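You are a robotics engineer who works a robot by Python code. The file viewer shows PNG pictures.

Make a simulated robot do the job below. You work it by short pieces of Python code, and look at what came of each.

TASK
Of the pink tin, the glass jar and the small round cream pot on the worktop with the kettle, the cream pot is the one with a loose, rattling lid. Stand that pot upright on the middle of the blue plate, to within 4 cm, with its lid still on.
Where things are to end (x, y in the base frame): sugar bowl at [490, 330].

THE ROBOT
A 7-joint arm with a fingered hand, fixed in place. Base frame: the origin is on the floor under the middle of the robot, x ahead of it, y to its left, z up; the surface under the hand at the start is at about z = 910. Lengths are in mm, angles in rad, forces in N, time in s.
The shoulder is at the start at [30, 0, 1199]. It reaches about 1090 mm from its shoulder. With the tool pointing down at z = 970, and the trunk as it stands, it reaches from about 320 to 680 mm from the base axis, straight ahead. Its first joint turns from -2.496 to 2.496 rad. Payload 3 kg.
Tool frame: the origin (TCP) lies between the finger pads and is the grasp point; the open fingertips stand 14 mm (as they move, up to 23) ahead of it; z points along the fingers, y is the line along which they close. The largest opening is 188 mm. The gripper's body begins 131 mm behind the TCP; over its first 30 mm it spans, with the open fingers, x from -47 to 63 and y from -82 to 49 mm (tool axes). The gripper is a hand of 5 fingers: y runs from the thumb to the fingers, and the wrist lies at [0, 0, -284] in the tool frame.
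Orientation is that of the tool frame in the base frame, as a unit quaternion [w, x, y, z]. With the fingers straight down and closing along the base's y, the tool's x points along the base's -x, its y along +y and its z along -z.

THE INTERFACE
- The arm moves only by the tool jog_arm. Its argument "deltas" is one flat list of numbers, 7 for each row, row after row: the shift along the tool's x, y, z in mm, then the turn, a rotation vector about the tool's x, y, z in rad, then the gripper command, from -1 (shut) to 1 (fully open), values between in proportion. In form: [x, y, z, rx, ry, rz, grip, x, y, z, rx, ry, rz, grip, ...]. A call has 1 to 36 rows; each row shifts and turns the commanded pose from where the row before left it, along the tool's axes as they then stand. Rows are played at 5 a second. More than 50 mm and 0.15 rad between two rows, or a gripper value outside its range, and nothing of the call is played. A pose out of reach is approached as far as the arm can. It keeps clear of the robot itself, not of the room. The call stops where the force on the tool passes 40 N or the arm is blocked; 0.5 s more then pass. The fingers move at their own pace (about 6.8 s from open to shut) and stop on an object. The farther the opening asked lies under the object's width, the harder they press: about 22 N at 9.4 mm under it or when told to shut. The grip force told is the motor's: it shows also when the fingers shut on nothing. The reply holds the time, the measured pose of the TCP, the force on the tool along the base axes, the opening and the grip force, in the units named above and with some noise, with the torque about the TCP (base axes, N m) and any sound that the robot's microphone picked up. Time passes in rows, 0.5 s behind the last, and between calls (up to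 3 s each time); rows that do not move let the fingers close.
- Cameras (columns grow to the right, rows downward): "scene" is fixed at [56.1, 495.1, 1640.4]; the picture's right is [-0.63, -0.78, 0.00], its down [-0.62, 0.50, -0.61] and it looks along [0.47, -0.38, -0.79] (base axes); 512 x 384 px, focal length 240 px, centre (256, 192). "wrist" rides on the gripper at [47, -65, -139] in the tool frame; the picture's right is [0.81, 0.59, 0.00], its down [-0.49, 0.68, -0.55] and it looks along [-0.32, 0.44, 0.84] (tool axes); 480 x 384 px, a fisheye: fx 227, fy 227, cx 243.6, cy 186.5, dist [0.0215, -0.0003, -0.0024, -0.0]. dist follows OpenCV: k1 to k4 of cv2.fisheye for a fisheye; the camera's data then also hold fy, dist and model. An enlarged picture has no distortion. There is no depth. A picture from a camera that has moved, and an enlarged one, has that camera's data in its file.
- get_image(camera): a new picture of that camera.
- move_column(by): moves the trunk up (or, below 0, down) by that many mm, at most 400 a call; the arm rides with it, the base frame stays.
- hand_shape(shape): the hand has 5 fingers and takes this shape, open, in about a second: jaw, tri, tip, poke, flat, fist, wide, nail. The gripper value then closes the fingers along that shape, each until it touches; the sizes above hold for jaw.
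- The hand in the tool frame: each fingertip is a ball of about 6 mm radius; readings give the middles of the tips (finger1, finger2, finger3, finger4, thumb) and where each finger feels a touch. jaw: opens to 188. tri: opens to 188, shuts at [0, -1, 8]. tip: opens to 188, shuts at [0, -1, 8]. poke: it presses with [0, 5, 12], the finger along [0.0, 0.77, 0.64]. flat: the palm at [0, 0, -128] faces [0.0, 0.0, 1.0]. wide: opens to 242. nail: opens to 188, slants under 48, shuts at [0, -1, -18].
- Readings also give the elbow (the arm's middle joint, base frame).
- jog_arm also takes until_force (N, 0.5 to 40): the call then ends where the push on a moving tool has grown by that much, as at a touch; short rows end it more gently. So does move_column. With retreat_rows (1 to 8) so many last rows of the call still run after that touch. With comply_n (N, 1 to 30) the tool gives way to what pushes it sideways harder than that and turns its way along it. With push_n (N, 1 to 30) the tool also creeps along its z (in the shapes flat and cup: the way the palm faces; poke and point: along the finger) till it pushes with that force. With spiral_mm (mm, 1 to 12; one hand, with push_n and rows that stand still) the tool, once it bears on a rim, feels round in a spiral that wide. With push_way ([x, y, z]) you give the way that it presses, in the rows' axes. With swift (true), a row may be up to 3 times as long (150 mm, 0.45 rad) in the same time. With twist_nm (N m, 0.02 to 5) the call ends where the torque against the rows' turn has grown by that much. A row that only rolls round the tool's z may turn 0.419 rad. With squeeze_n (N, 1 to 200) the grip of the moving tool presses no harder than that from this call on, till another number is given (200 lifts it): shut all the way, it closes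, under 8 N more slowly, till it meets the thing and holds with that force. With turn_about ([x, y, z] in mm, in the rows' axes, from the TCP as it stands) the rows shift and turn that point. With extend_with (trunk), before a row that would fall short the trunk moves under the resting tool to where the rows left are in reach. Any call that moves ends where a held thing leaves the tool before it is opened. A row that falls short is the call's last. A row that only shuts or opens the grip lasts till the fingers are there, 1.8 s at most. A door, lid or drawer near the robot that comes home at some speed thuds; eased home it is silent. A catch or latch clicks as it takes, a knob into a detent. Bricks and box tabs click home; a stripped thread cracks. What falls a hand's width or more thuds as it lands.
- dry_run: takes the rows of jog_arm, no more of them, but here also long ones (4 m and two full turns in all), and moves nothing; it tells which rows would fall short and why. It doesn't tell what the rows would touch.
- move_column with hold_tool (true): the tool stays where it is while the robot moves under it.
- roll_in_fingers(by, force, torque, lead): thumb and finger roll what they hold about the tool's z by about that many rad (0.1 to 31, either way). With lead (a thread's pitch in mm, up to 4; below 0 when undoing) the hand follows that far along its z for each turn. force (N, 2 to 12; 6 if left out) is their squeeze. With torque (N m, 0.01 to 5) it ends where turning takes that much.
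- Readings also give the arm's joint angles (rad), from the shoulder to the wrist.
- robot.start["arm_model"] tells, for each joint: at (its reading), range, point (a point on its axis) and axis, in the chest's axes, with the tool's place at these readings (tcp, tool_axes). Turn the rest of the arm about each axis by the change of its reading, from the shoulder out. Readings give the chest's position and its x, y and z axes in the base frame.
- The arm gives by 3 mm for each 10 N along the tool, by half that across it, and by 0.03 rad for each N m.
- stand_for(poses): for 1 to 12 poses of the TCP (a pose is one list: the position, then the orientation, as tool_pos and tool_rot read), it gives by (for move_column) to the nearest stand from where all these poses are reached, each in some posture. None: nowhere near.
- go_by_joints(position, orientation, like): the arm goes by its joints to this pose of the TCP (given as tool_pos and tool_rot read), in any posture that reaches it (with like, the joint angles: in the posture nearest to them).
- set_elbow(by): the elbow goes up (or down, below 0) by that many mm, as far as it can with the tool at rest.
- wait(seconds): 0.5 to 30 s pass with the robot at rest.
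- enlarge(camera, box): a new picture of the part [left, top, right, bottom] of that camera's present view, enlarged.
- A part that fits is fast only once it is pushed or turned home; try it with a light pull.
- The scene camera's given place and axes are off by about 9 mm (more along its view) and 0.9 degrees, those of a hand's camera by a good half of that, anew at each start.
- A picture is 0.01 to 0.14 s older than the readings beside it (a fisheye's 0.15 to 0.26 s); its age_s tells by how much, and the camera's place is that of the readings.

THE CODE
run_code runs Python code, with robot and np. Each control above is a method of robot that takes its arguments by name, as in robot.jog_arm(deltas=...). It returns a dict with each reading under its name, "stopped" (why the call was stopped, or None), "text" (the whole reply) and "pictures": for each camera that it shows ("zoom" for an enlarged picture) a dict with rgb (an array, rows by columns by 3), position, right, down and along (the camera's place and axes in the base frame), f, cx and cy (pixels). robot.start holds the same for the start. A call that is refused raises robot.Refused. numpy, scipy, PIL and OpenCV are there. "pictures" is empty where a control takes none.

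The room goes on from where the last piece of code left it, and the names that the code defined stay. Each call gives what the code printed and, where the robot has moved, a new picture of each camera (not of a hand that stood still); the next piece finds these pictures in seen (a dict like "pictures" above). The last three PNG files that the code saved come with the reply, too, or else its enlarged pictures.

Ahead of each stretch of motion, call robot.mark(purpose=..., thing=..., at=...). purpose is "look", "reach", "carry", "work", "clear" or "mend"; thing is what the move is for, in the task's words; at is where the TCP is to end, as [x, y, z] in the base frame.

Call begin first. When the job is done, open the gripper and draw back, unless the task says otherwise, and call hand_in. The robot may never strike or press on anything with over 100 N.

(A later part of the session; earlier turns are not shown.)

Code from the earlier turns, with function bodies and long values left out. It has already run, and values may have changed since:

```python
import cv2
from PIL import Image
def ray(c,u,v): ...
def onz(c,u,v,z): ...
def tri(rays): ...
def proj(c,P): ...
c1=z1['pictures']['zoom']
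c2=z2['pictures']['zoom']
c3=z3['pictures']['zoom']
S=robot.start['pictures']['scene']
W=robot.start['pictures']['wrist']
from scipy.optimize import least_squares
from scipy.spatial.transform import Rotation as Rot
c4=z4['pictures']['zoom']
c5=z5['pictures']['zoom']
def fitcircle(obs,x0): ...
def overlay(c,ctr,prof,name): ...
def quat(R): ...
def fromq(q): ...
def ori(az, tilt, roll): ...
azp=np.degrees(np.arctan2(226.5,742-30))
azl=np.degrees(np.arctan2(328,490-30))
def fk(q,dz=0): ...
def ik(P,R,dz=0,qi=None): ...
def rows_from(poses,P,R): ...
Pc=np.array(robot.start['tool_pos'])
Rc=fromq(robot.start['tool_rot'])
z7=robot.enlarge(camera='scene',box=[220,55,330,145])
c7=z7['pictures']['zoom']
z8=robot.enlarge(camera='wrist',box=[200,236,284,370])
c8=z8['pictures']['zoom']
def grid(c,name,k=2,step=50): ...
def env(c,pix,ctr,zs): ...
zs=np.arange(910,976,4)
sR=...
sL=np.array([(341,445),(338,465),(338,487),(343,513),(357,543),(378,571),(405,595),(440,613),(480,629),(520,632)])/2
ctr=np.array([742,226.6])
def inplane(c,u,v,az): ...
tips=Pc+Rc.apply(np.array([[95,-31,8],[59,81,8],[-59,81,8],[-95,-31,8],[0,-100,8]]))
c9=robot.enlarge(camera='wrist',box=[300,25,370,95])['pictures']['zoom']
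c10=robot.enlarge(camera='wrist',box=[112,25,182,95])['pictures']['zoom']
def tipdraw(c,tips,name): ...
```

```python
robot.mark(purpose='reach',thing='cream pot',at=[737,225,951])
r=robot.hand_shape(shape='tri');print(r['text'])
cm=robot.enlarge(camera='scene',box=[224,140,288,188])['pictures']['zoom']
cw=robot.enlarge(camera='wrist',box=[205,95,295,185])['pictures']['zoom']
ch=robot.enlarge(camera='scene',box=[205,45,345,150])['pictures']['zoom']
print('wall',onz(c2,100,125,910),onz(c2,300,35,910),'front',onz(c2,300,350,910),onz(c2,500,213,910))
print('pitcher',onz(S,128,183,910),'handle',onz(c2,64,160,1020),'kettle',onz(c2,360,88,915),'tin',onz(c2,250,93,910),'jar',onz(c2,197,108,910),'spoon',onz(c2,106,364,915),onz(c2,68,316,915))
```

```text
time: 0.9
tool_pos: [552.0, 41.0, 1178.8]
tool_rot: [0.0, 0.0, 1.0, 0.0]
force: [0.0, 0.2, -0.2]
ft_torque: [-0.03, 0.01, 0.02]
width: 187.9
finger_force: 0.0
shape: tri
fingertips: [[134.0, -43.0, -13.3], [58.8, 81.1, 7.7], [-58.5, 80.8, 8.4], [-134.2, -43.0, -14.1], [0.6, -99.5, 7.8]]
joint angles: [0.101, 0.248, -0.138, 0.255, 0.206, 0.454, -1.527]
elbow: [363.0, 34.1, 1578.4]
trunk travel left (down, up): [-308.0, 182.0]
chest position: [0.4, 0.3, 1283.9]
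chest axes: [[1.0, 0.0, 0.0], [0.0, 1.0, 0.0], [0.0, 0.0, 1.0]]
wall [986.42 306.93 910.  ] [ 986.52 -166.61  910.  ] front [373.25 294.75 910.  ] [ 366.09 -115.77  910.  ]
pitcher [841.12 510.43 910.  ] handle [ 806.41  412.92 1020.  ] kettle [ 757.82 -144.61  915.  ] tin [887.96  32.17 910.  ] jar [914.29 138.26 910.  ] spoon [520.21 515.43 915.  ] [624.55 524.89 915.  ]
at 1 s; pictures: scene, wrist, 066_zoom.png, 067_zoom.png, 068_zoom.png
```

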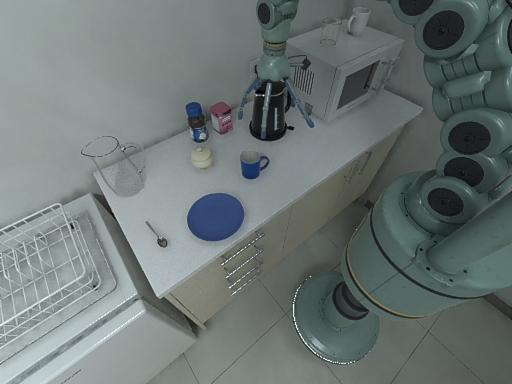

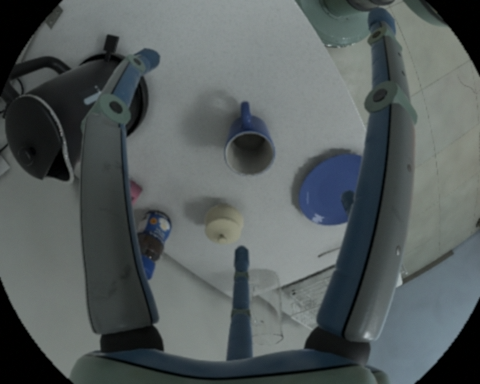

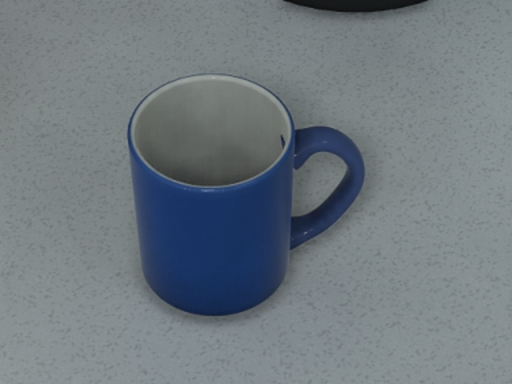

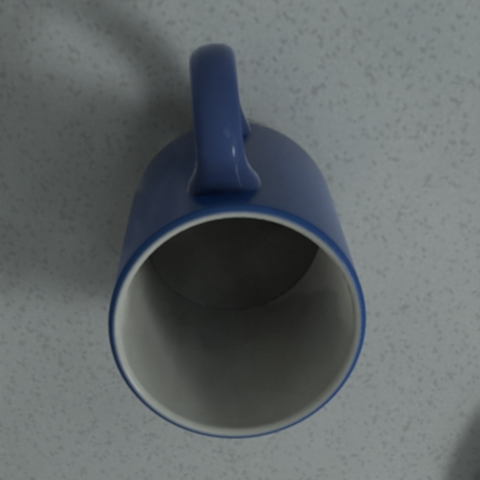

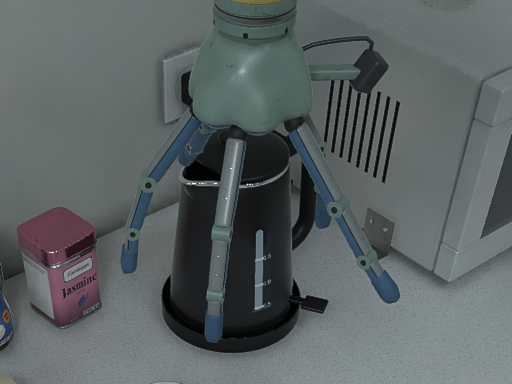

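```python
mug,e=fitcircle([(cm,[(127,135),(295,130),(210,73),(208,191),(150,93),(270,174)]),(cw,[(109,320),(366,318),(237,204),(237,438),(146,400),(329,400)])],[585,100,1000,40]);print(mug,e)
cyl={'mug':(mug[0],mug[1],mug[3],1002),'jar':(903,143,42,1072),'tin':(888,32,50,1020),'kettle':(758,-145,100,1160),'pitcher':(841,505,80,1130),'phandle':(820,415,25,1100)}
def handpts(P,R,w):
    out=[]
    for i,az in enumerate(np.radians([-18,54,126,198,270])):
        if i in(0,3): pr=[(40,-125),(141,-14)]
        else:
            rt=w/2+6;zt=8+9*min(1,(100-rt)/45);pr=[(40,-125),(max(rt*0.4+41,rt*.8),-65),(rt,zt-32),(rt,zt)]
        pr=np.array(pr);s=np.concatenate([np.linspace(pr[k],pr[k+1],12) for k in range(len(pr)-1)])
        out.append(np.c_[s[:,0]*np.cos(az),s[:,0]*np.sin(az),s[:,1]])
    return P+R.apply(np.concatenate(out))
def clear(X,cyl):
    o={}
    for k,(x,y,r,h) in cyl.items():
        dr=np.hypot(X[:,0]-x,X[:,1]-y)-r;dz=X[:,2]-h
        d=np.where((dr<0)&(dz<0),np.maximum(dr,dz),np.hypot(np.maximum(dr,0),np.maximum(dz,0)));o[k]=round(float(d.min()-7))
    o['top']=round(float(X[:,2].min()-6.5-910),1);return o
pot=np.array([742,226.5])
for roll in (10,18,26,162,165):
    R=ori(azp,18,roll);zt=R.apply([0,0,1]);G=np.r_[pot,936]-17*zt
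    print(roll,G,R.apply([0,-1,0]),clear(handpts(G,R,114),cyl),clear(handpts(G+[-8,0,75],R,114),cyl))
    Rm=Rc*Rot.from_rotvec((Rc.inv()*R).as_rotvec()/2)
    print(robot.dry_run(deltas=rows_from([((Pc+G)/2+[0,0,80],Rm,1),(G+[-15,-5,95],R,1),(G,R,1)],Pc,Rc))['text'])
```

```text
[ 583.98  100.9  1000.51   39.54] 3.458732128151226
10 [736.99 224.91 952.17] [ 0.46 -0.89  0.05] {'mug': 14, 'jar': 60, 'tin': 125, 'kettle': 187, 'pitcher': 148, 'phandle': 113, 'top': 7.0} {'mug': 7, 'jar': 64, 'tin': 130, 'kettle': 191, 'pitcher': 152, 'phandle': 117, 'top': 82.0}
every row is in reach
fingertips at the last pose, as now bent (base frame): [[642.0, 125.0, 927.0], [655.0, 271.0, 922.0], [754.0, 324.0, 958.0], [867.0, 245.0, 1008.0], [787.0, 137.0, 949.0]]
18 [736.99 224.91 952.17] [ 0.57 -0.82  0.1 ] {'mug': 25, 'jar': 79, 'tin': 124, 'kettle': 170, 'pitcher': 151, 'phandle': 117, 'top': 5.3} {'mug': 17, 'jar': 83, 'tin': 129, 'kettle': 173, 'pitcher': 154, 'phandle': 121, 'top': 80.3}
every row is in reach
fingertips at the last pose, as now bent (base frame): [[656.0, 112.0, 930.0], [650.0, 258.0, 919.0], [741.0, 325.0, 954.0], [862.0, 264.0, 1008.0], [798.0, 144.0, 954.0]]
26 [736.99 224.91 952.17] [ 0.67 -0.73  0.14] {'mug': 40, 'jar': 76, 'tin': 124, 'kettle': 154, 'pitcher': 136, 'phandle': 105, 'top': 3.8} {'mug': 33, 'jar': 84, 'tin': 129, 'kettle': 157, 'pitcher': 135, 'phandle': 103, 'top': 78.8}
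every row is in reach
fingertips at the last pose, as now bent (base frame): [[672.0, 101.0, 934.0], [647.0, 245.0, 917.0], [727.0, 325.0, 949.0], [855.0, 283.0, 1008.0], [808.0, 152.0, 958.0]]
162 [736.99 224.91 952.17] [-0.01  1.    0.1 ] {'mug': 71, 'jar': 79, 'tin': 124, 'kettle': 203, 'pitcher': 151, 'phandle': 117, 'top': 5.3} {'mug': 84, 'jar': 83, 'tin': 129, 'kettle': 203, 'pitcher': 154, 'phandle': 121, 'top': 80.3}
would fall short: row 2, 3 (row 2: joint 7 at its end (1 is at the shoulder); short by 109.0 mm and 1.117 rad; another posture of the arm reaches the last pose; with extend_with the robot looks for a place from which the rows are in reach)
fingertips at the last pose, as now bent (base frame): [[862.0, 263.0, 1008.0], [798.0, 144.0, 954.0], [685.0, 146.0, 919.0], [606.0, 269.0, 930.0], [740.0, 325.0, 954.0]]
165 [736.99 224.91 952.17] [-0.06  1.    0.08] {'mug': 72, 'jar': 79, 'tin': 124, 'kettle': 205, 'pitcher': 147, 'phandle': 117, 'top': 5.9} {'mug': 86, 'jar': 86, 'tin': 129, 'kettle': 205, 'pitcher': 147, 'phandle': 115, 'top': 80.9}
every row is in reach
fingertips at the last pose, as now bent (base frame): [[860.0, 270.0, 1008.0], [802.0, 147.0, 955.0], [690.0, 143.0, 920.0], [604.0, 262.0, 928.0], [735.0, 325.0, 952.0]]
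at 1 s; pictures: scene, wrist
```

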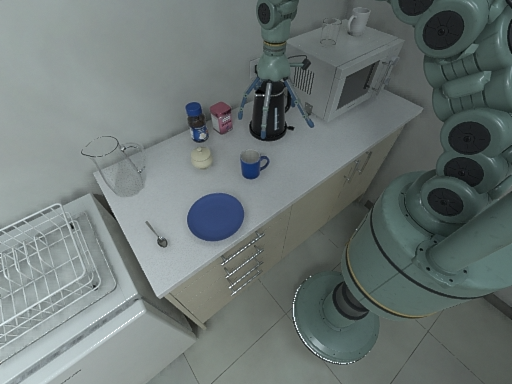

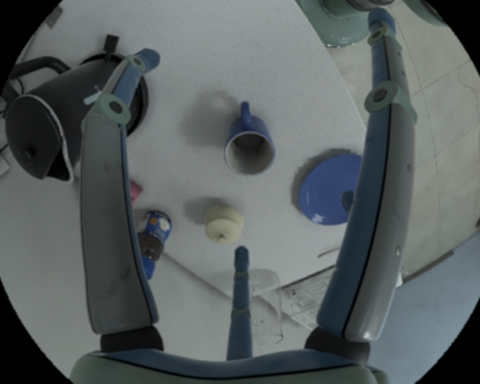

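```python
def gw(w): return w/94-1
def ease(n):
    t=np.arange(1,n+1)/n;return 0.35*t+0.65*(t*t*(3-2*t))
def bez(cp,s):
    cp=[np.array(c,float) for c in cp]
    while len(cp)>1: cp=[a+(b-a)*s for a,b in zip(cp[:-1],cp[1:])]
    return cp[0]
def slerp(A,B,s): return A*Rot.from_rotvec((A.inv()*B).as_rotvec()*s)
Rg=ori(azp,18,18);zt=Rg.apply([0,0,1]);G=np.r_[pot,936]-17*zt;Pre=G+[0,0,80]
Pc=np.array(r['tool_pos']);Rc=fromq(r['tool_rot']);P_start,R_start=Pc.copy(),Rc
poses=[(bez([Pc,Pre+[-5,0,125],Pre],s),slerp(Rc,Rg,min(1,s*1.15)),gw(116)) for s in ease(14)]
cl=[clear(handpts(p,R,150),cyl) for p,R,g in poses];mn={k:min(c[k] for c in cl) for k in cl[0]};print(mn)
rows=rows_from(poses,Pc,Rc);A=np.array(rows).reshape(-1,7);print(np.linalg.norm(A[:,:3],axis=1),np.linalg.norm(A[:,3:6],axis=1))
d=robot.dry_run(deltas=rows);print(d['text'])
if 'every row' in d['text'] and min(mn.values())>20:
    robot.mark(purpose='reach',thing='cream pot',at=[float(v) for v in G])
    r=robot.jog_arm(deltas=rows);print(r['text'])
    Pcmd,Rcmd=Pre.copy(),Rg
    cw2=robot.enlarge(camera='wrist',box=[165,50,325,210])['pictures']['zoom']
    cs2=robot.enlarge(camera='scene',box=[150,85,270,175])['pictures']['zoom']
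    grid(cw2,'a.png');grid(cs2,'b.png')
```

```text
{'mug': 26, 'jar': 69, 'tin': 107, 'kettle': 69, 'pitcher': 136, 'phandle': 103, 'top': 84.2}
[17.52 25.11 30.2  32.86 33.37 32.16 29.75 26.73 23.62 20.73 18.11 15.47
 12.4   8.52] [0.03 0.04 0.05 0.06 0.07 0.07 0.08 0.08 0.07 0.07 0.06 0.02 0.   0.  ]
every row is in reach
fingertips at the last pose, as now bent (base frame): [[656.0, 112.0, 1010.0], [650.0, 258.0, 999.0], [741.0, 325.0, 1034.0], [862.0, 265.0, 1089.0], [798.0, 144.0, 1034.0]]
time: 4.2
tool_pos: [740.1, 224.7, 1032.9]
tool_rot: [0.155, -0.303, 0.94, -0.001]
force: [0.2, 0.0, 0.9]
ft_torque: [0.01, -0.02, -0.01]
width: 115.7
finger_force: 0.1
shape: tri
fingertips: [[136.2, -43.7, -16.0], [37.8, 51.0, 6.8], [-38.3, 52.6, 7.1], [-136.1, -44.2, -15.2], [0.0, -63.5, 8.2]]
joint angles: [-0.028, 0.564, -0.194, -0.07, -0.079, 0.475, -1.787]
elbow: [455.4, 114.8, 1345.9]
joints allow a turn about the tool's z of: [4.887, -1.222]
trunk travel left (down, up): [-308.0, 182.0]
chest position: [0.4, 0.1, 1283.9]
chest axes: [[1.0, 0.0, 0.0], [0.0, 1.0, 0.0002], [0.0, -0.0002, 1.0]]
at 4 s; pictures: scene, wrist, a.png, b.png
```

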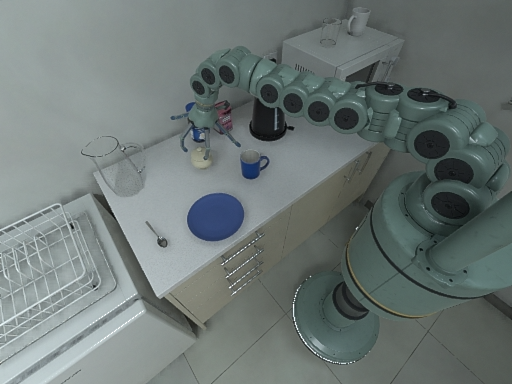

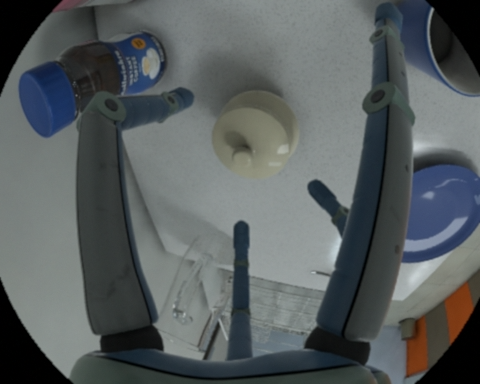

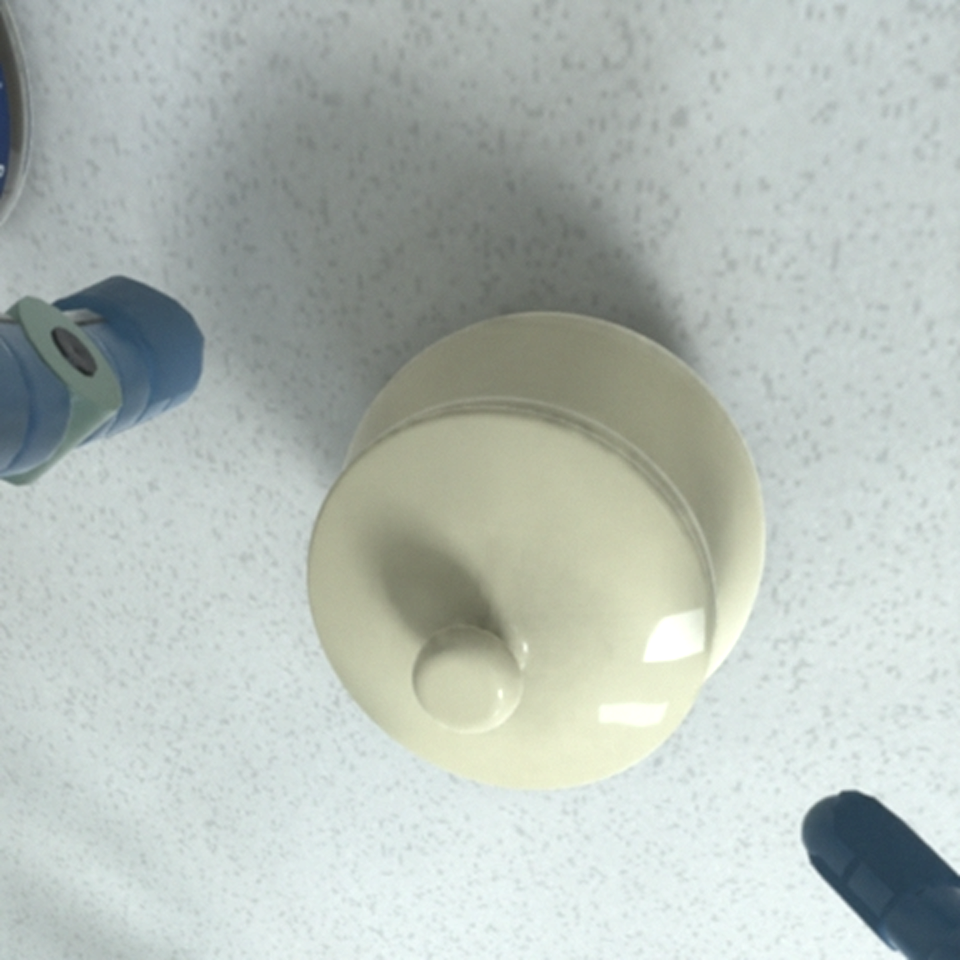

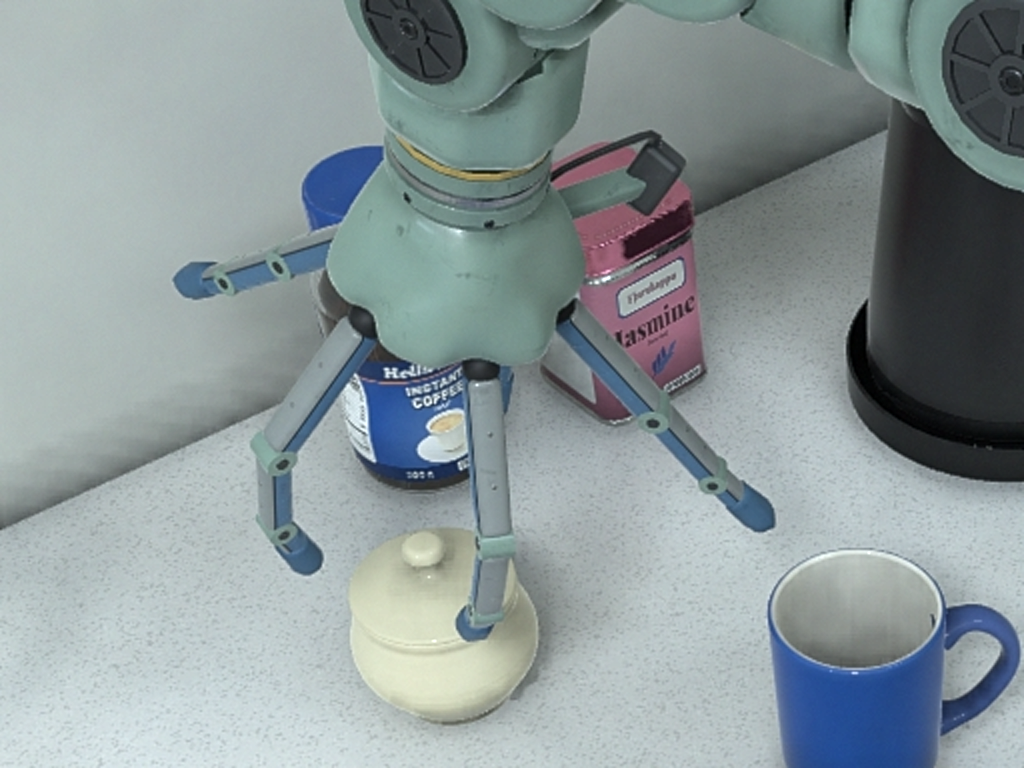

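```python
r_pre=r
g=robot.get_image(camera='wrist');W2=g['pictures']['wrist'];print(g['text']);print({k:v for k,v in W2.items() if k!='rgb'});print({k:v for k,v in cw2.items() if k!='rgb'})
def corr(c,e):
    B=np.c_[c['right'],c['down'],c['along']];B2=B@Rot.from_rotvec(e[3:]).as_matrix()
    d=dict(c);d['position']=c['position']+B@e[:3];d['right'],d['down'],d['along']=B2.T;return d
# tool pose belonging to the enlarged wrist picture
Bw=np.c_[W['right'],W['down'],W['along']];Tc=R_start.inv().apply(W['position']-np.array(robot.start['tool_pos']));Rtc=R_start.inv()*Rot.from_matrix(Bw)
def toolof(c):
    R=Rot.from_matrix(np.c_[c['right'],c['down'],c['along']])*Rtc.inv();return c['position']-R.apply(Tc),R
P2,R2=toolof(cw2);print('tool now',P2,quat(R2),'cmd',Pcmd,quat(Rcmd))
tips2=P2+R2.apply(np.array([[136.2,-44,-15.6],[37.7,51.8,7.4],[-37.7,51.8,7.4],[-136.2,-44,-15.6],[0,-64,7.8]]))
lidw2=np.array([(308,575),(325,497),(380,438),(480,408),(580,428),(660,484),(707,570),(710,650),(680,724),(620,772),(540,789),(450,773),(370,715),(325,650)])/2
lidw1=np.array([(276,540),(300,470),(380,416),(480,402),(580,426),(660,487),(686,570),(650,645),(570,690),(480,699),(380,675),(305,615)])/2
lids=np.array([(334,395),(360,330),(420,287),(520,268),(600,292),(647,365),(625,425),(560,470),(470,486),(390,467),(350,436)])/2
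def res(x,show=False):
    es,ew=x[:6],x[6:12];px,py,zl,rl,zk=x[12:17];o={}
    o['prior']=np.r_[es[:3]/[5,5,8],es[3:]/0.009,ew[:3]/[3,3,4],ew[3:]/0.005]
    def pt(c,e,X,uv,s):
        p,d=ray(corr(c,e),uv[0]/2,uv[1]/2);return np.cross(X-p,d)/s
    o['ts1']=np.concatenate([pt(c7,es,T,uv,1.5) for T,uv in zip(tips,[(711,622),(412,699),(212,539),(384,393),(661,434)])])
    o['ts2']=np.concatenate([pt(cs2,es,T,uv,1.5) for T,uv in zip(tips2,[(761,517),(470,624),(308,560),(188,281)])])
    o['tw']=np.r_[pt(c3,ew,tips[2],(698,776),1.2),pt(cw2,ew,tips2[1],(838,832),1.2)]
    K=np.array([px,py,zk])
    o['knob']=np.r_[pt(c1,es,K,(474,310),.7),pt(c3,ew,K,(472,646),1),pt(cw2,ew,K,(467,679),.7)]
    o['lid']=np.array([np.linalg.norm(onz(corr(c,e),u,v,zl)[:2]-[px,py])-rl for c,e,L in((c1,es,lids),(c3,ew,lidw1),(cw2,ew,lidw2)) for u,v in L])
    if show: print(o)
    return np.concatenate(list(o.values()))
sol=least_squares(res,np.r_[np.zeros(12),742,226,973,38,995],x_scale='jac');res(sol.x,True)
print(sol.x[:3],sol.x[3:6]*1000,sol.x[6:9],sol.x[9:12]*1000,sol.x[12:],np.sqrt(np.diag(np.linalg.inv(sol.jac.T@sol.jac)))[12:])
es,ew=sol.x[:6],sol.x[6:12];potf=sol.x[12:14]
zs=np.arange(904,976,4);print(np.c_[zs,env(corr(c1,es),sR,potf,zs),env(corr(c1,es),sL,potf,zs)])
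```

```text
taken
{'position': array([ 700.8,  132.4, 1157.1]), 'right': array([-0.96,  0.02, -0.29]), 'down': array([-0.17,  0.78,  0.6 ]), 'along': array([ 0.24,  0.62, -0.75]), 'f': 227.0, 'cx': 243.6, 'cy': 186.5, 'fy': 227.0, 'dist': array([ 0.02, -0.  , -0.  , -0.  ]), 'model': 'fisheye', 'age_s': 0.197}
{'position': array([ 700.8,  132.4, 1157.1]), 'right': array([-0.96,  0.02, -0.29]), 'down': array([-0.17,  0.78,  0.6 ]), 'along': array([ 0.24,  0.62, -0.75]), 'f': 574.7, 'cx': 235.3, 'cy': 413.6, 'age_s': 0.197}
tool now [ 738.7   221.97 1032.32] [0.15489946468989055, -0.3028565664475941, 0.9403632821246511, -0.0009765398677480386] cmd [ 736.99  224.91 1032.17] [0.15643372196673713, -0.3023157537541581, 0.9402837035595332, -0.0004821660054346519]
{'prior': array([-0.26, -1.  , -0.82, -0.23, -0.54, -0.11,  2.14, -0.09, -2.05,
       -2.56, -2.09,  0.93]), 'ts1': array([ 0.07,  0.39, -0.34,  0.42,  0.58, -0.07,  0.47, -0.03,  0.57,
        0.01,  0.32, -0.31,  0.26, -0.62,  0.99]), 'ts2': array([-0.77, -0.54, -0.39,  0.33,  0.12,  0.27,  0.41,  0.7 ,  0.21,
       -0.14, -1.22,  0.31]), 'tw': array([0.08, 0.21, 0.26, 0.81, 0.2 , 0.1 ]), 'knob': array([ 0.18,  0.09,  0.16,  0.09,  0.17,  0.2 ,  0.09, -0.32, -0.18]), 'lid': array([-0.14,  0.09,  0.42,  0.31, -0.68, -0.2 ,  0.85,  0.73, -0.2 ,
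       -0.89, -0.56, -0.57,  0.07,  0.29,  0.24, -0.11, -0.24, -0.18,
        0.24,  0.3 , -0.23, -0.54, -1.19,  0.39,  0.38, -0.01, -0.07,
        0.14,  0.43, -0.01, -0.6 , -0.28, -0.01,  0.13,  0.94,  0.28,
        0.47])}
[-1.3  -4.98 -6.59] [-2.06 -4.9  -0.98] [ 6.42 -0.26 -8.21] [-12.79 -10.45   4.64] [ 746.27  231.74  978.24   38.89 1000.16] [0.95 0.72 1.13 0.26 1.21]
[[904.    18.23  18.87]
 [908.    22.01  22.32]
 [912.    25.82  25.9 ]
 [916.    29.65  29.55]
 [920.    33.26  33.25]
 [924.    36.    35.74]
 [928.    38.53  38.3 ]
 [932.    40.88  40.91]
 [936.    42.79  42.48]
 [940.    44.03  43.67]
 [944.    44.35  44.41]
 [948.    43.81  44.31]
 [952.    42.69  43.45]
 [956.    41.8   42.08]
 [960.    40.44  40.94]
 [964.    39.52  40.25]
 [968.    39.07  40.01]
 [972.    39.09  40.24]]
at 4 s; pictures: none, as the robot has not moved
```

```python
Tc=np.array([47.,-65,-139])
P1,R1=toolof(W);P2,R2=toolof(cw2);print(P1,P2,toolof(cw)[0])
tl1=np.array([[95.1,-30.9,8],[58.8,80.9,8],[-58.8,80.9,8],[-95.1,-30.9,8],[0,-100,8]]);tl2=np.array([[136.2,-44,-15.6],[37.7,51.8,7.4],[-37.7,51.8,7.4],[-136.2,-44,-15.6],[0,-64,7.8]])
tips=P1+R1.apply(tl1);tips2=P2+R2.apply(tl2)
sol=least_squares(res,np.r_[np.zeros(12),742,226,973,38,995],x_scale='jac');res(sol.x,True)
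print(sol.x[:3],sol.x[3:6]*1000,sol.x[6:9],sol.x[9:12]*1000,sol.x[12:])
# variant: drawn tip may stand ahead of the reported ball
def res2(x):
    global tips,tips2
    e=x[17]
    def ext(tl,ang):
        rad=tl*[1,1,0];rad=rad/np.linalg.norm(rad,axis=1)[:,None];a=np.radians(ang)[:,None]
        return tl+e*(rad*np.sin(a)+np.array([0,0,1])*np.cos(a))
    tips=P1+R1.apply(ext(tl1,np.full(5,5.)));tips2=P2+R2.apply(ext(tl2,np.array([42,-22,-22,42,-22.])))
    return np.r_[res(x[:17]),e/4]
s2=least_squares(res2,np.r_[sol.x,0],x_scale='jac');x=s2.x
print(sol.cost,s2.cost,x[:3],x[3:6]*1000,x[6:9],x[9:12]*1000,x[12:],np.sqrt(np.diag(np.linalg.inv(s2.jac.T@s2.jac)))[12:])
es,ew=x[:6],x[6:12];potf=x[12:14]
zs=np.arange(904,960,4);print(np.c_[zs,env(corr(c1,es),sR,potf,zs),env(corr(c1,es),sL,potf,zs)])
cwt=robot.enlarge(camera='wrist',box=[215,165,345,275])['pictures']['zoom'];tipdraw(cwt,(P2+R2.apply(tl2))[1:3],'a.png')
tipdraw(cs2,(P2+R2.apply(tl2)),'b.png')
```

```text
[ 555.1   42.8 1178. ] [ 740.5   225.05 1032.22] [ 555.18   42.6  1177.99]
{'prior': array([-0.57, -1.08, -0.82, -0.29, -0.71, -0.29,  1.34,  0.34, -1.61,
       -3.01, -1.22,  0.39]), 'ts1': array([-0.06,  0.44, -0.49,  0.47,  0.83, -0.21,  0.63, -0.03,  0.76,
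        0.07,  0.35, -0.27,  0.25, -0.63,  0.99]), 'ts2': array([-0.97, -0.61, -0.54,  0.14,  0.16,  0.08,  0.28,  0.77,  0.05,
       -0.15, -1.17,  0.27]), 'tw': array([0.24, 0.28, 0.44, 0.36, 0.31, 0.22]), 'knob': array([ 0.23,  0.05,  0.22, -0.03,  0.11,  0.06,  0.14, -0.28, -0.14]), 'lid': array([-0.11,  0.11,  0.4 ,  0.24, -0.78, -0.31,  0.75,  0.65, -0.26,
       -0.91, -0.55, -0.48,  0.21,  0.43,  0.32, -0.15, -0.39, -0.34,
        0.15,  0.28, -0.21, -0.51, -1.15,  0.31,  0.31, -0.05, -0.07,
        0.17,  0.48,  0.08, -0.48, -0.14,  0.14,  0.24,  1.  ,  0.25,
        0.4 ])}
[-2.86 -5.41 -6.58] [-2.57 -6.41 -2.6 ] [ 4.01  1.02 -6.43] [-15.03  -6.09   1.94] [748.14 234.44 977.94  38.94 999.86]
17.180814461239855 16.79318092708639 [-2.73 -4.59 -6.28] [-2.39 -6.81 -1.7 ] [ 3.96  0.34 -5.87] [-15.64  -6.54   1.88] [748.57 234.48 977.    38.99 998.94   1.07] [1.06 0.72 1.54 0.26 1.6  1.22]
[[904.    19.51  20.06]
 [908.    23.3   23.55]
 [912.    27.11  27.14]
 [916.    30.94  30.8 ]
 [920.    34.08  34.28]
 [924.    36.91  36.65]
 [928.    39.23  39.28]
 [932.    41.56  41.69]
 [936.    43.19  43.05]
 [940.    44.24  44.01]
 [944.    44.09  44.58]
 [948.    43.35  44.27]
 [952.    42.36  43.25]
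 [956.    41.27  41.83]]
a.png [720.96 260.29] 48.29706345440453
a.png [201.11 534.4 ] 44.06014159802742
b.png [737.33 511.72] 12.946926892072366
b.png [446.03 614.93] 13.314178020599353
b.png [281.32 548.47] 13.090548290092618
b.png [162.89 274.35] 12.246188413621498
b.png [467.27 398.08] 12.322086159429908
at 4 s; pictures: a.png, b.png
```

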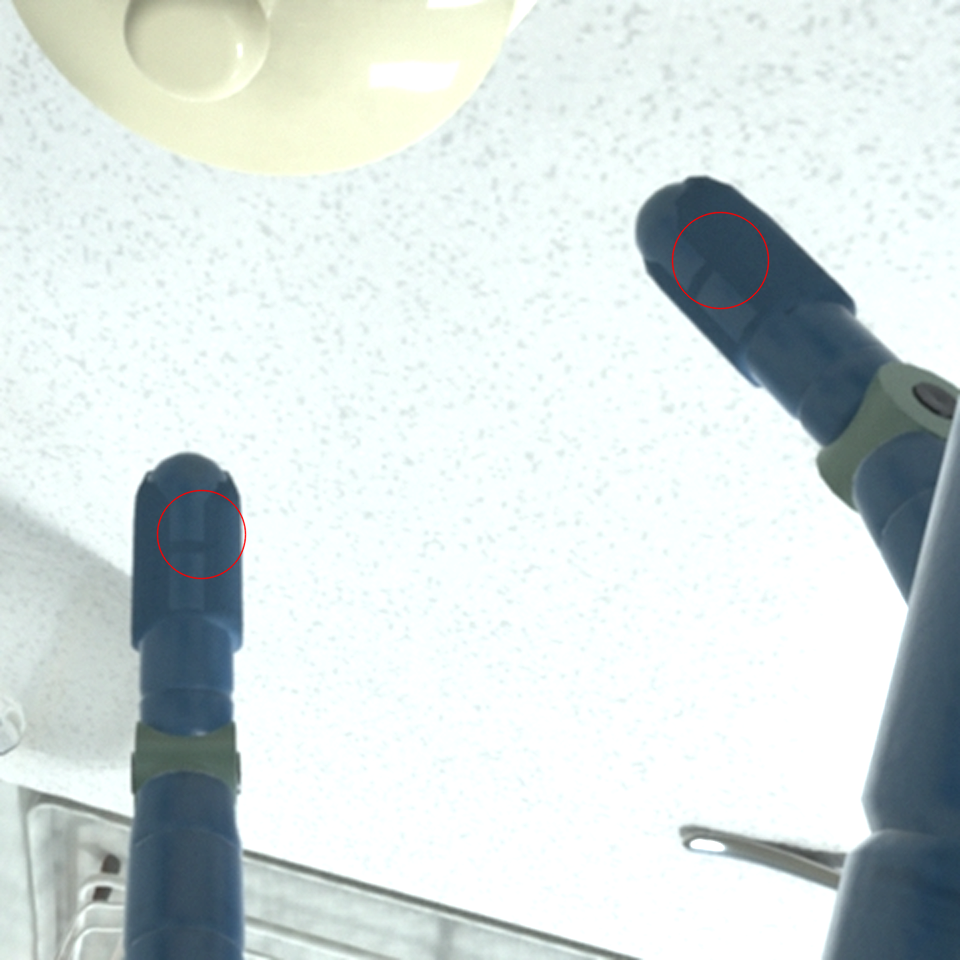

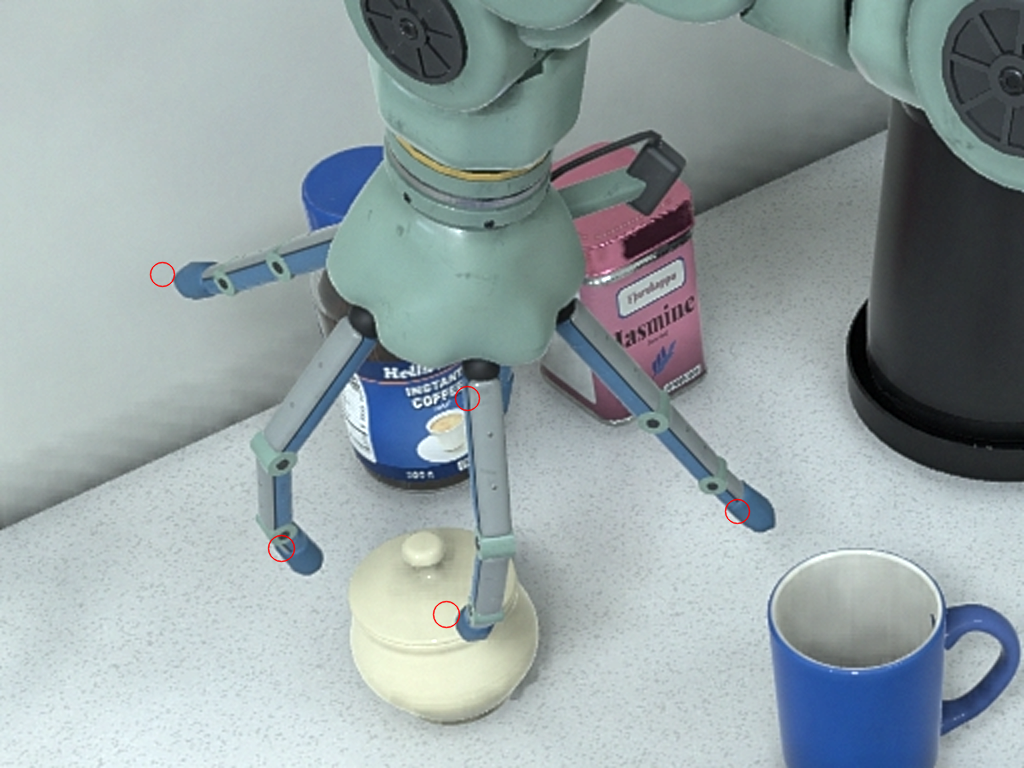

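```python
mugf,e=fitcircle([(corr(cm,es),[(127,135),(295,130),(210,73),(208,191),(270,174)]),(corr(cw,ew),[(109,320),(366,318),(237,204),(237,438),(146,400),(329,400)])],[585,100,1000,40]);print('mug',mugf,e)
platef,e=fitcircle([(corr(c4,es),[(71,222),(437,190),(268,50),(230,361),(110,313),(380,306),(395,96),(124,108)]),(corr(c5,ew),[(92,290),(250,420),(340,78),(160,158),(130,378)])],[490,330,925,95]);print('plate',platef,e)
cyl['mug']=(mugf[0],mugf[1],mugf[3],mugf[2]+1)
Pcmd=np.array([740.3,224.9,1032.5]);potf=np.array([747.8,234.0]);h=937.5
ok=False
for tilt in (18,18.5,19,19.5,20,21,22):
    Rg2=ori(azp,tilt,18);zt=Rg2.apply([0,0,1]);G=np.r_[potf,h]-7.6*zt
    poses=[(bez([Pcmd,np.r_[G[:2],1015],np.r_[G[:2],990],G],s),slerp(Rcmd,Rg2,min(1,s*2)),gw(116 if s<0.6 else 108)) for s in np.arange(1,13)/12]
    rows=rows_from(poses,Pcmd,Rcmd)
    d=robot.dry_run(deltas=rows+rows_from([(G+[3,1,-3],Rg2,0.1)],G,Rg2));print(tilt,d['text'])
    if 'every row' in d['text']: ok=True;break
cl=[clear(handpts(p-9*zt*0,R,112)[np.r_[0:12]],cyl) for p,R,g in poses];mn={k:min(c[k] for c in cl) for k in cl[0]};print(mn)
if ok and tilt<=21 and mn['mug']>14:
    robot.mark(purpose='reach',thing='cream pot',at=[float(v) for v in G])
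    r=robot.jog_arm(deltas=rows,until_force=3);print(r['text'])
    Pcmd,Rcmd=G.copy(),Rg2
    cw3=robot.enlarge(camera='wrist',box=[145,65,345,265])['pictures']['zoom']
    cs3=robot.enlarge(camera='scene',box=[165,120,261,192])['pictures']['zoom']
    grid(cw3,'a.png');grid(cs3,'b.png')
```

```text
mug [ 587.34  106.44 1005.47   39.42] 1.0732620956044912
plate [493.85 333.96 930.59  98.82] 0.5139339315076086
18 would fall short: row 12, 13 (row 12: the arm can't take that pose from this posture; short by 12.0 mm and 0.0 rad; no clear posture reaches the last pose from here; it does with the tool turned by [-0.209, -0.157, -0.07] rad about the base axes; with extend_with the robot looks for a place from which the rows are in reach)
fingertips at the last pose, as now bent (base frame): [[663.0, 119.0, 920.0], [691.0, 256.0, 918.0], [749.0, 299.0, 940.0], [872.0, 274.0, 1000.0], [786.0, 183.0, 939.0]]
18.5 would fall short: row 13 (row 13: the arm can't take that pose from this posture; short by 4.0 mm and 0.0 rad; the last pose is in reach with the trunk moved by -50.0 mm; with extend_with the robot looks for a place from which the rows are in reach)
fingertips at the last pose, as now bent (base frame): [[663.0, 119.0, 920.0], [691.0, 256.0, 918.0], [749.0, 299.0, 941.0], [872.0, 274.0, 1002.0], [786.0, 183.0, 940.0]]
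19 every row is in reach
fingertips at the last pose, as now bent (base frame): [[663.0, 120.0, 919.0], [691.0, 256.0, 918.0], [749.0, 299.0, 941.0], [871.0, 274.0, 1003.0], [786.0, 183.0, 940.0]]
{'mug': 26, 'jar': 174, 'tin': 184, 'kettle': 170, 'pitcher': 265, 'phandle': 231, 'top': 4.3}
time: 8.5
tool_pos: [743.4, 233.0, 944.0]
tool_rot: [0.164, -0.301, 0.939, 0.0]
force: [-0.1, 0.6, 0.4]
ft_torque: [0.05, 0.01, 0.01]
width: 108.1
finger_force: 0.0
shape: tri
fingertips: [[136.2, -43.7, -16.0], [35.0, 48.7, 8.4], [-34.8, 48.8, 7.3], [-136.9, -43.9, -17.2], [-0.1, -61.1, 7.9]]
joint angles: [-0.25, 0.602, -0.047, -0.047, -0.033, 0.4, -1.847]
elbow: [457.4, 134.8, 1289.8]
joints allow a turn about the tool's z of: [4.887, -1.047]
trunk travel left (down, up): [-308.0, 182.0]
chest position: [0.1, -0.4, 1285.8]
chest axes: [[1.0, 0.0, 0.0], [0.0, 1.0, 0.0002], [0.0, -0.0002, 1.0]]
at 9 s; pictures: scene, wrist, a.png, b.png
```

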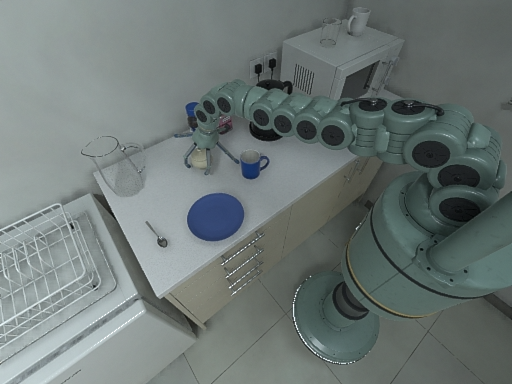

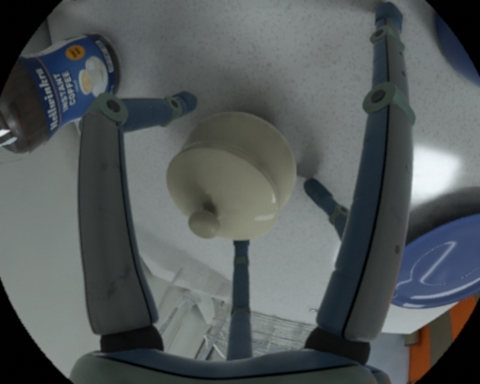

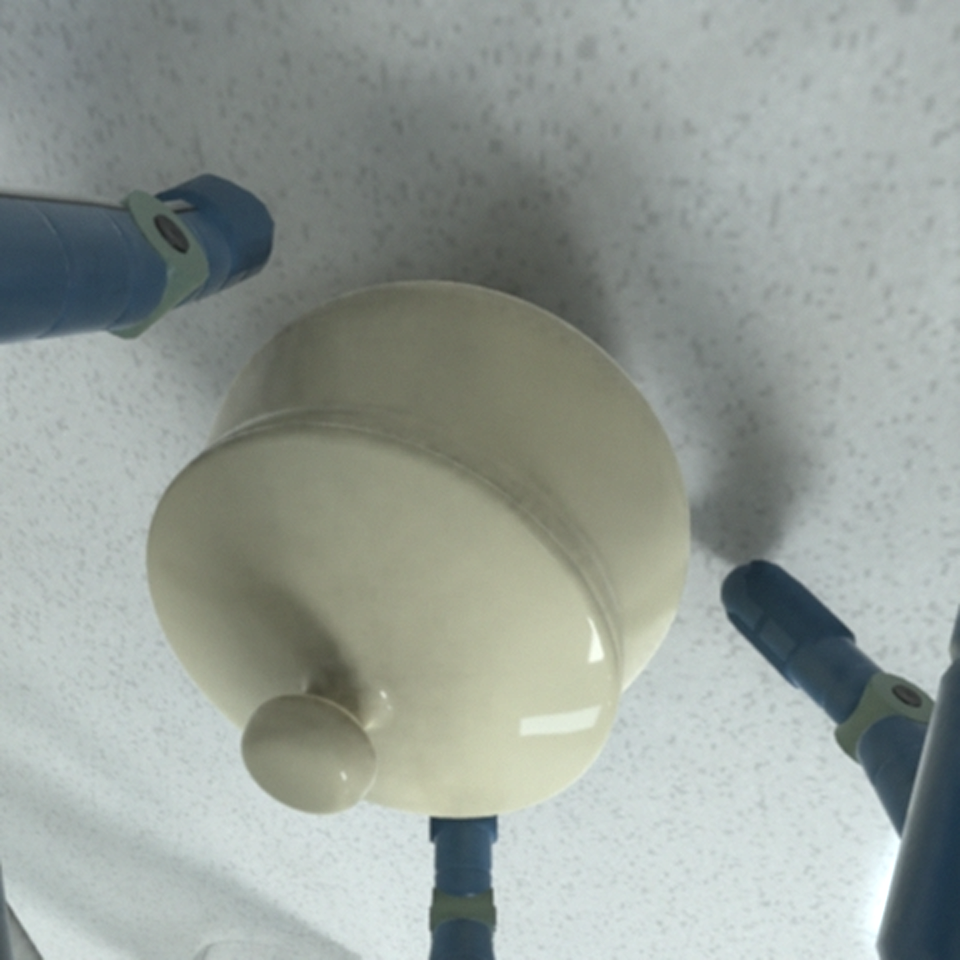

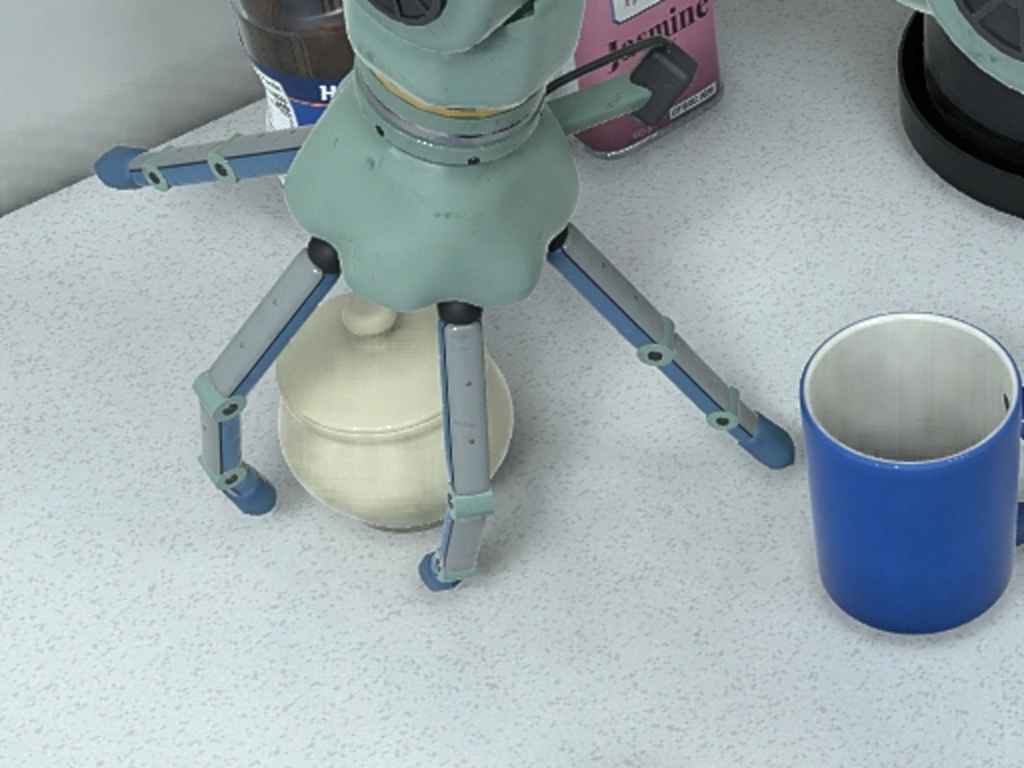

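```python
P3,R3=toolof(cw3);print('tool',P3,'cmd',Pcmd)
lidw3=np.array([(147,555),(165,490),(215,448),(300,426),(400,440),(500,495),(575,572),(615,660),(608,745),(560,797),(470,818),(390,808),(220,700),(168,630)])/2
cc=corr(cw3,ew)
f=least_squares(lambda x:[np.linalg.norm(onz(cc,u,v,x[2])[:2]-x[:2])-38.9 for u,v in lidw3],[747,234,977]);print('lid',f.x,np.abs(f.fun).max())
print('knob',tri([ray(cc,309/2,754/2),ray(corr(cw2,ew),467/2,679/2),ray(corr(c1,es),237,155)]))
tl3=np.array(r['fingertips']);T3=P3+R3.apply(tl3);print(T3);print(proj(corr(cs3,es),T3)*2)
sw=np.array([(215,430),(250,360),(320,305),(420,280),(510,294),(600,346),(665,430),(690,530),(675,620),(635,682)])/2
zs=np.arange(916,968,4);print(np.c_[zs,env(cc,sw,f.x[:2],zs)])
print('tip radii',np.linalg.norm(T3[:,:2]-f.x[:2],axis=1))
```

```text
tool [743.21 234.61 945.22] cmd [745.44 233.25 944.69]
lid [745.69 235.21 978.06] 1.1426714846885773
knob (array([747.55, 234.94, 999.57]), [np.float64(1.391466280192519), np.float64(1.2980286942746844), np.float64(0.2116168891722285)])
[[ 658.61  120.44  922.31]
 [ 691.56  255.68  921.64]
 [ 744.6   294.97  944.35]
 [ 867.44  274.01 1008.3 ]
 [ 780.18  185.35  943.76]]
[[777.69 456.92]
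 [436.96 570.6 ]
 [262.73 496.69]
 [115.84 172.05]
 [463.1  320.68]]
[[916.    32.82]
 [920.    34.73]
 [924.    36.66]
 [928.    38.59]
 [932.    40.53]
 [936.    42.06]
 [940.    43.12]
 [944.    43.77]
 [948.    43.76]
 [952.    43.18]
 [956.    41.82]
 [960.    40.8 ]
 [964.    40.1 ]]
tip radii [144.07  57.87  59.77 127.78  60.63]
at 9 s; pictures: none, as the robot has not moved
```

```python
r=robot.jog_arm(deltas=[0,0,0,0,0,0,-1],squeeze_n=14);print(r['text'])
cw4=robot.enlarge(camera='wrist',box=[145,65,345,265])['pictures']['zoom']
cs4=robot.enlarge(camera='scene',box=[165,120,261,192])['pictures']['zoom']
grid(cw4,'a.png');grid(cs4,'b.png')
```

```text
time: 10.8
tool_pos: [743.1, 232.7, 943.7]
tool_rot: [0.163, -0.301, 0.939, 0.0]
force: [-0.6, -1.3, -0.2]
mean force: [-0.25, -0.14, -0.12]
ft_torque: [-0.17, 0.22, 0.0]
width: 79.5
finger_force: 13.7
shape: tri
fingertips: [[119.7, -38.6, -3.5], [24.0, 33.8, 8.0], [-27.9, 39.1, 8.2], [-119.9, -39.4, -2.6], [0.0, -48.1, 7.5]]
touch: [[120.7, -38.1, 1.0], [20.4, 30.5, 7.3], [-27.3, 36.3, 6.8], -, [0.0, -44.7, 6.2]]
joint angles: [-0.251, 0.606, -0.045, -0.054, -0.035, 0.405, -1.847]
elbow: [454.2, 137.2, 1288.6]
joints allow a turn about the tool's z of: [4.887, -1.047]
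trunk travel left (down, up): [-308.0, 182.0]
chest position: [0.2, -0.1, 1285.8]
chest axes: [[1.0, 0.0, -0.0001], [0.0, 1.0, 0.0], [0.0001, 0.0, 1.0]]
at 11 s; pictures: scene, wrist, a.png, b.png
```

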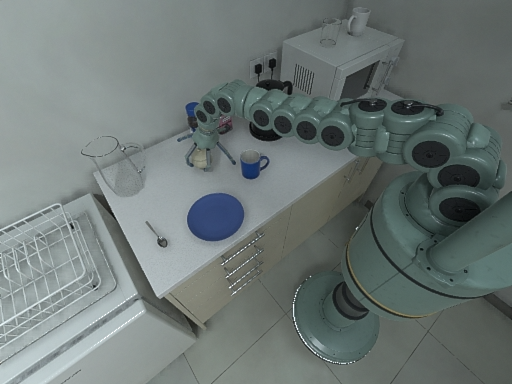

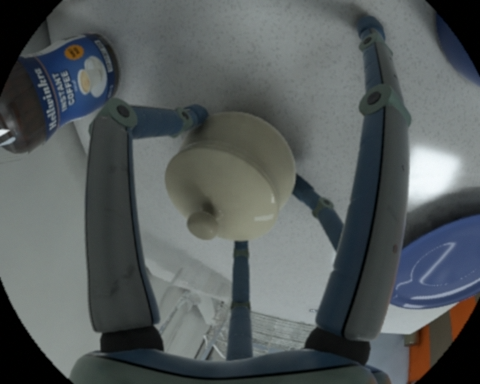

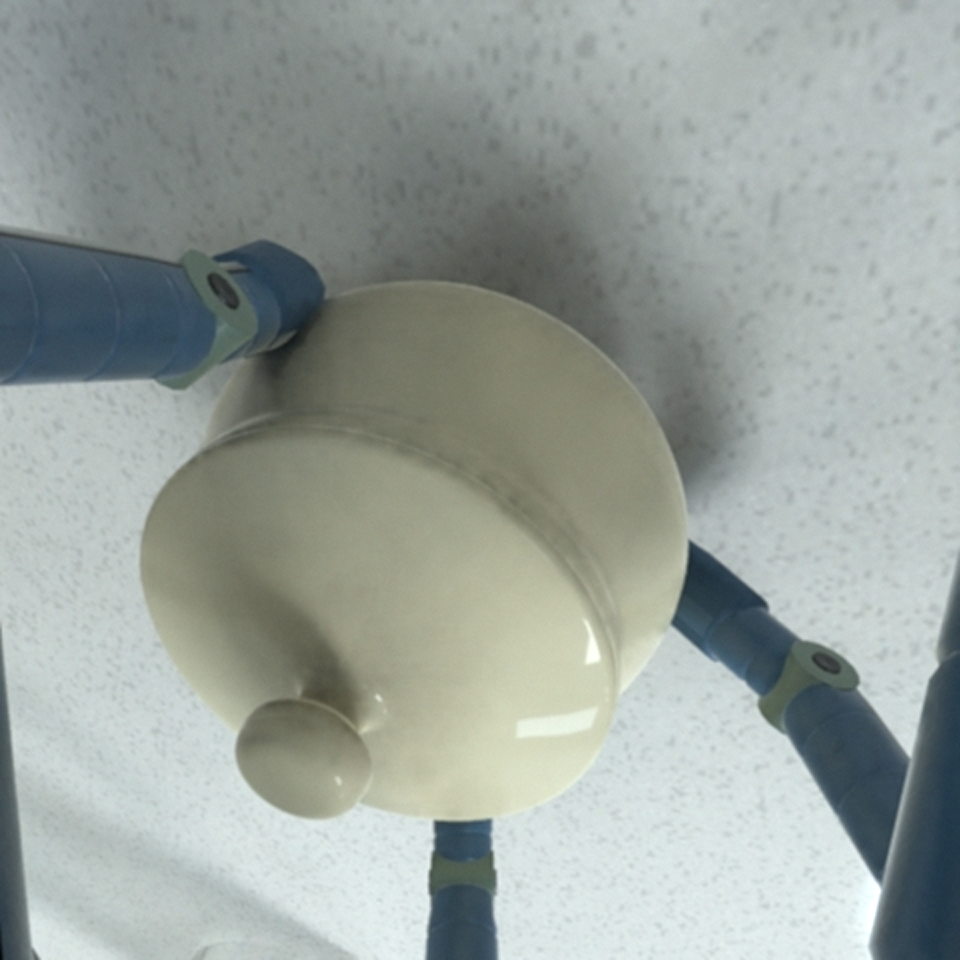

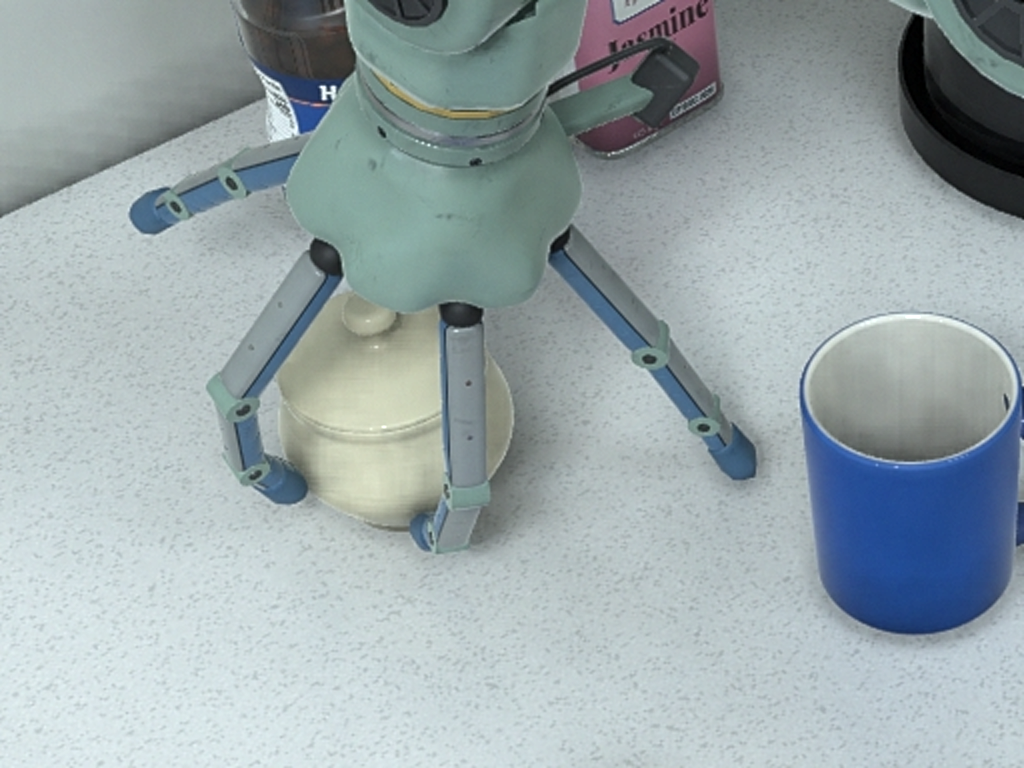

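```python
Pgrasp=np.array(r['tool_pos'])
yaw=Rot.from_euler('z',azl-azp,degrees=True);Rp=yaw*Rcmd
off=np.r_[np.array([746.5,234.5])-Pgrasp[:2],0]
Pp=np.array([491,331,Pgrasp[2]+5])-yaw.apply(off);print(Pp)
robot.mark(purpose='carry',thing='cream pot',at=[float(v) for v in Pp])
L=Pcmd+[-4,6,40]
poses=[(bez([Pcmd,Pcmd+[0,0,22],L],s),Rcmd,-1) for s in ease(5)]
r=robot.jog_arm(deltas=rows_from(poses,Pcmd,Rcmd));print(r['text']);Pcmd=L.copy()
cw5=robot.enlarge(camera='wrist',box=[145,65,345,265])['pictures']['zoom']
cs5=robot.enlarge(camera='scene',box=[165,110,261,182])['pictures']['zoom']
grid(cw5,'a.png');grid(cs5,'b.png')
```

```text
[488.32 328.24 948.7 ]
time: 12.4
tool_pos: [741.3, 239.0, 984.4]
tool_rot: [0.164, -0.301, 0.939, 0.001]
force: [0.6, 0.4, -4.1]
ft_torque: [-0.01, 0.0, 0.0]
width: 79.5
finger_force: 14.1
shape: tri
fingertips: [[102.6, -33.1, 4.9], [24.0, 33.8, 8.0], [-27.9, 39.1, 8.2], [-103.2, -32.6, 5.5], [0.0, -48.1, 7.5]]
touch: [-, [21.0, 31.9, 6.4], [-27.6, 35.1, 7.0], -, [0.4, -45.1, 6.1]]
joint angles: [-0.239, 0.55, -0.059, 0.002, -0.026, 0.386, -1.826]
elbow: [456.4, 140.3, 1334.9]
joints allow a turn about the tool's z of: [4.887, -1.222]
trunk travel left (down, up): [-308.0, 182.0]
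chest position: [0.4, 0.0, 1285.7]
chest axes: [[1.0, 0.0, -0.0002], [0.0, 1.0, -0.0001], [0.0002, 0.0001, 1.0]]
at 12 s; pictures: scene, wrist, a.png, b.png
```

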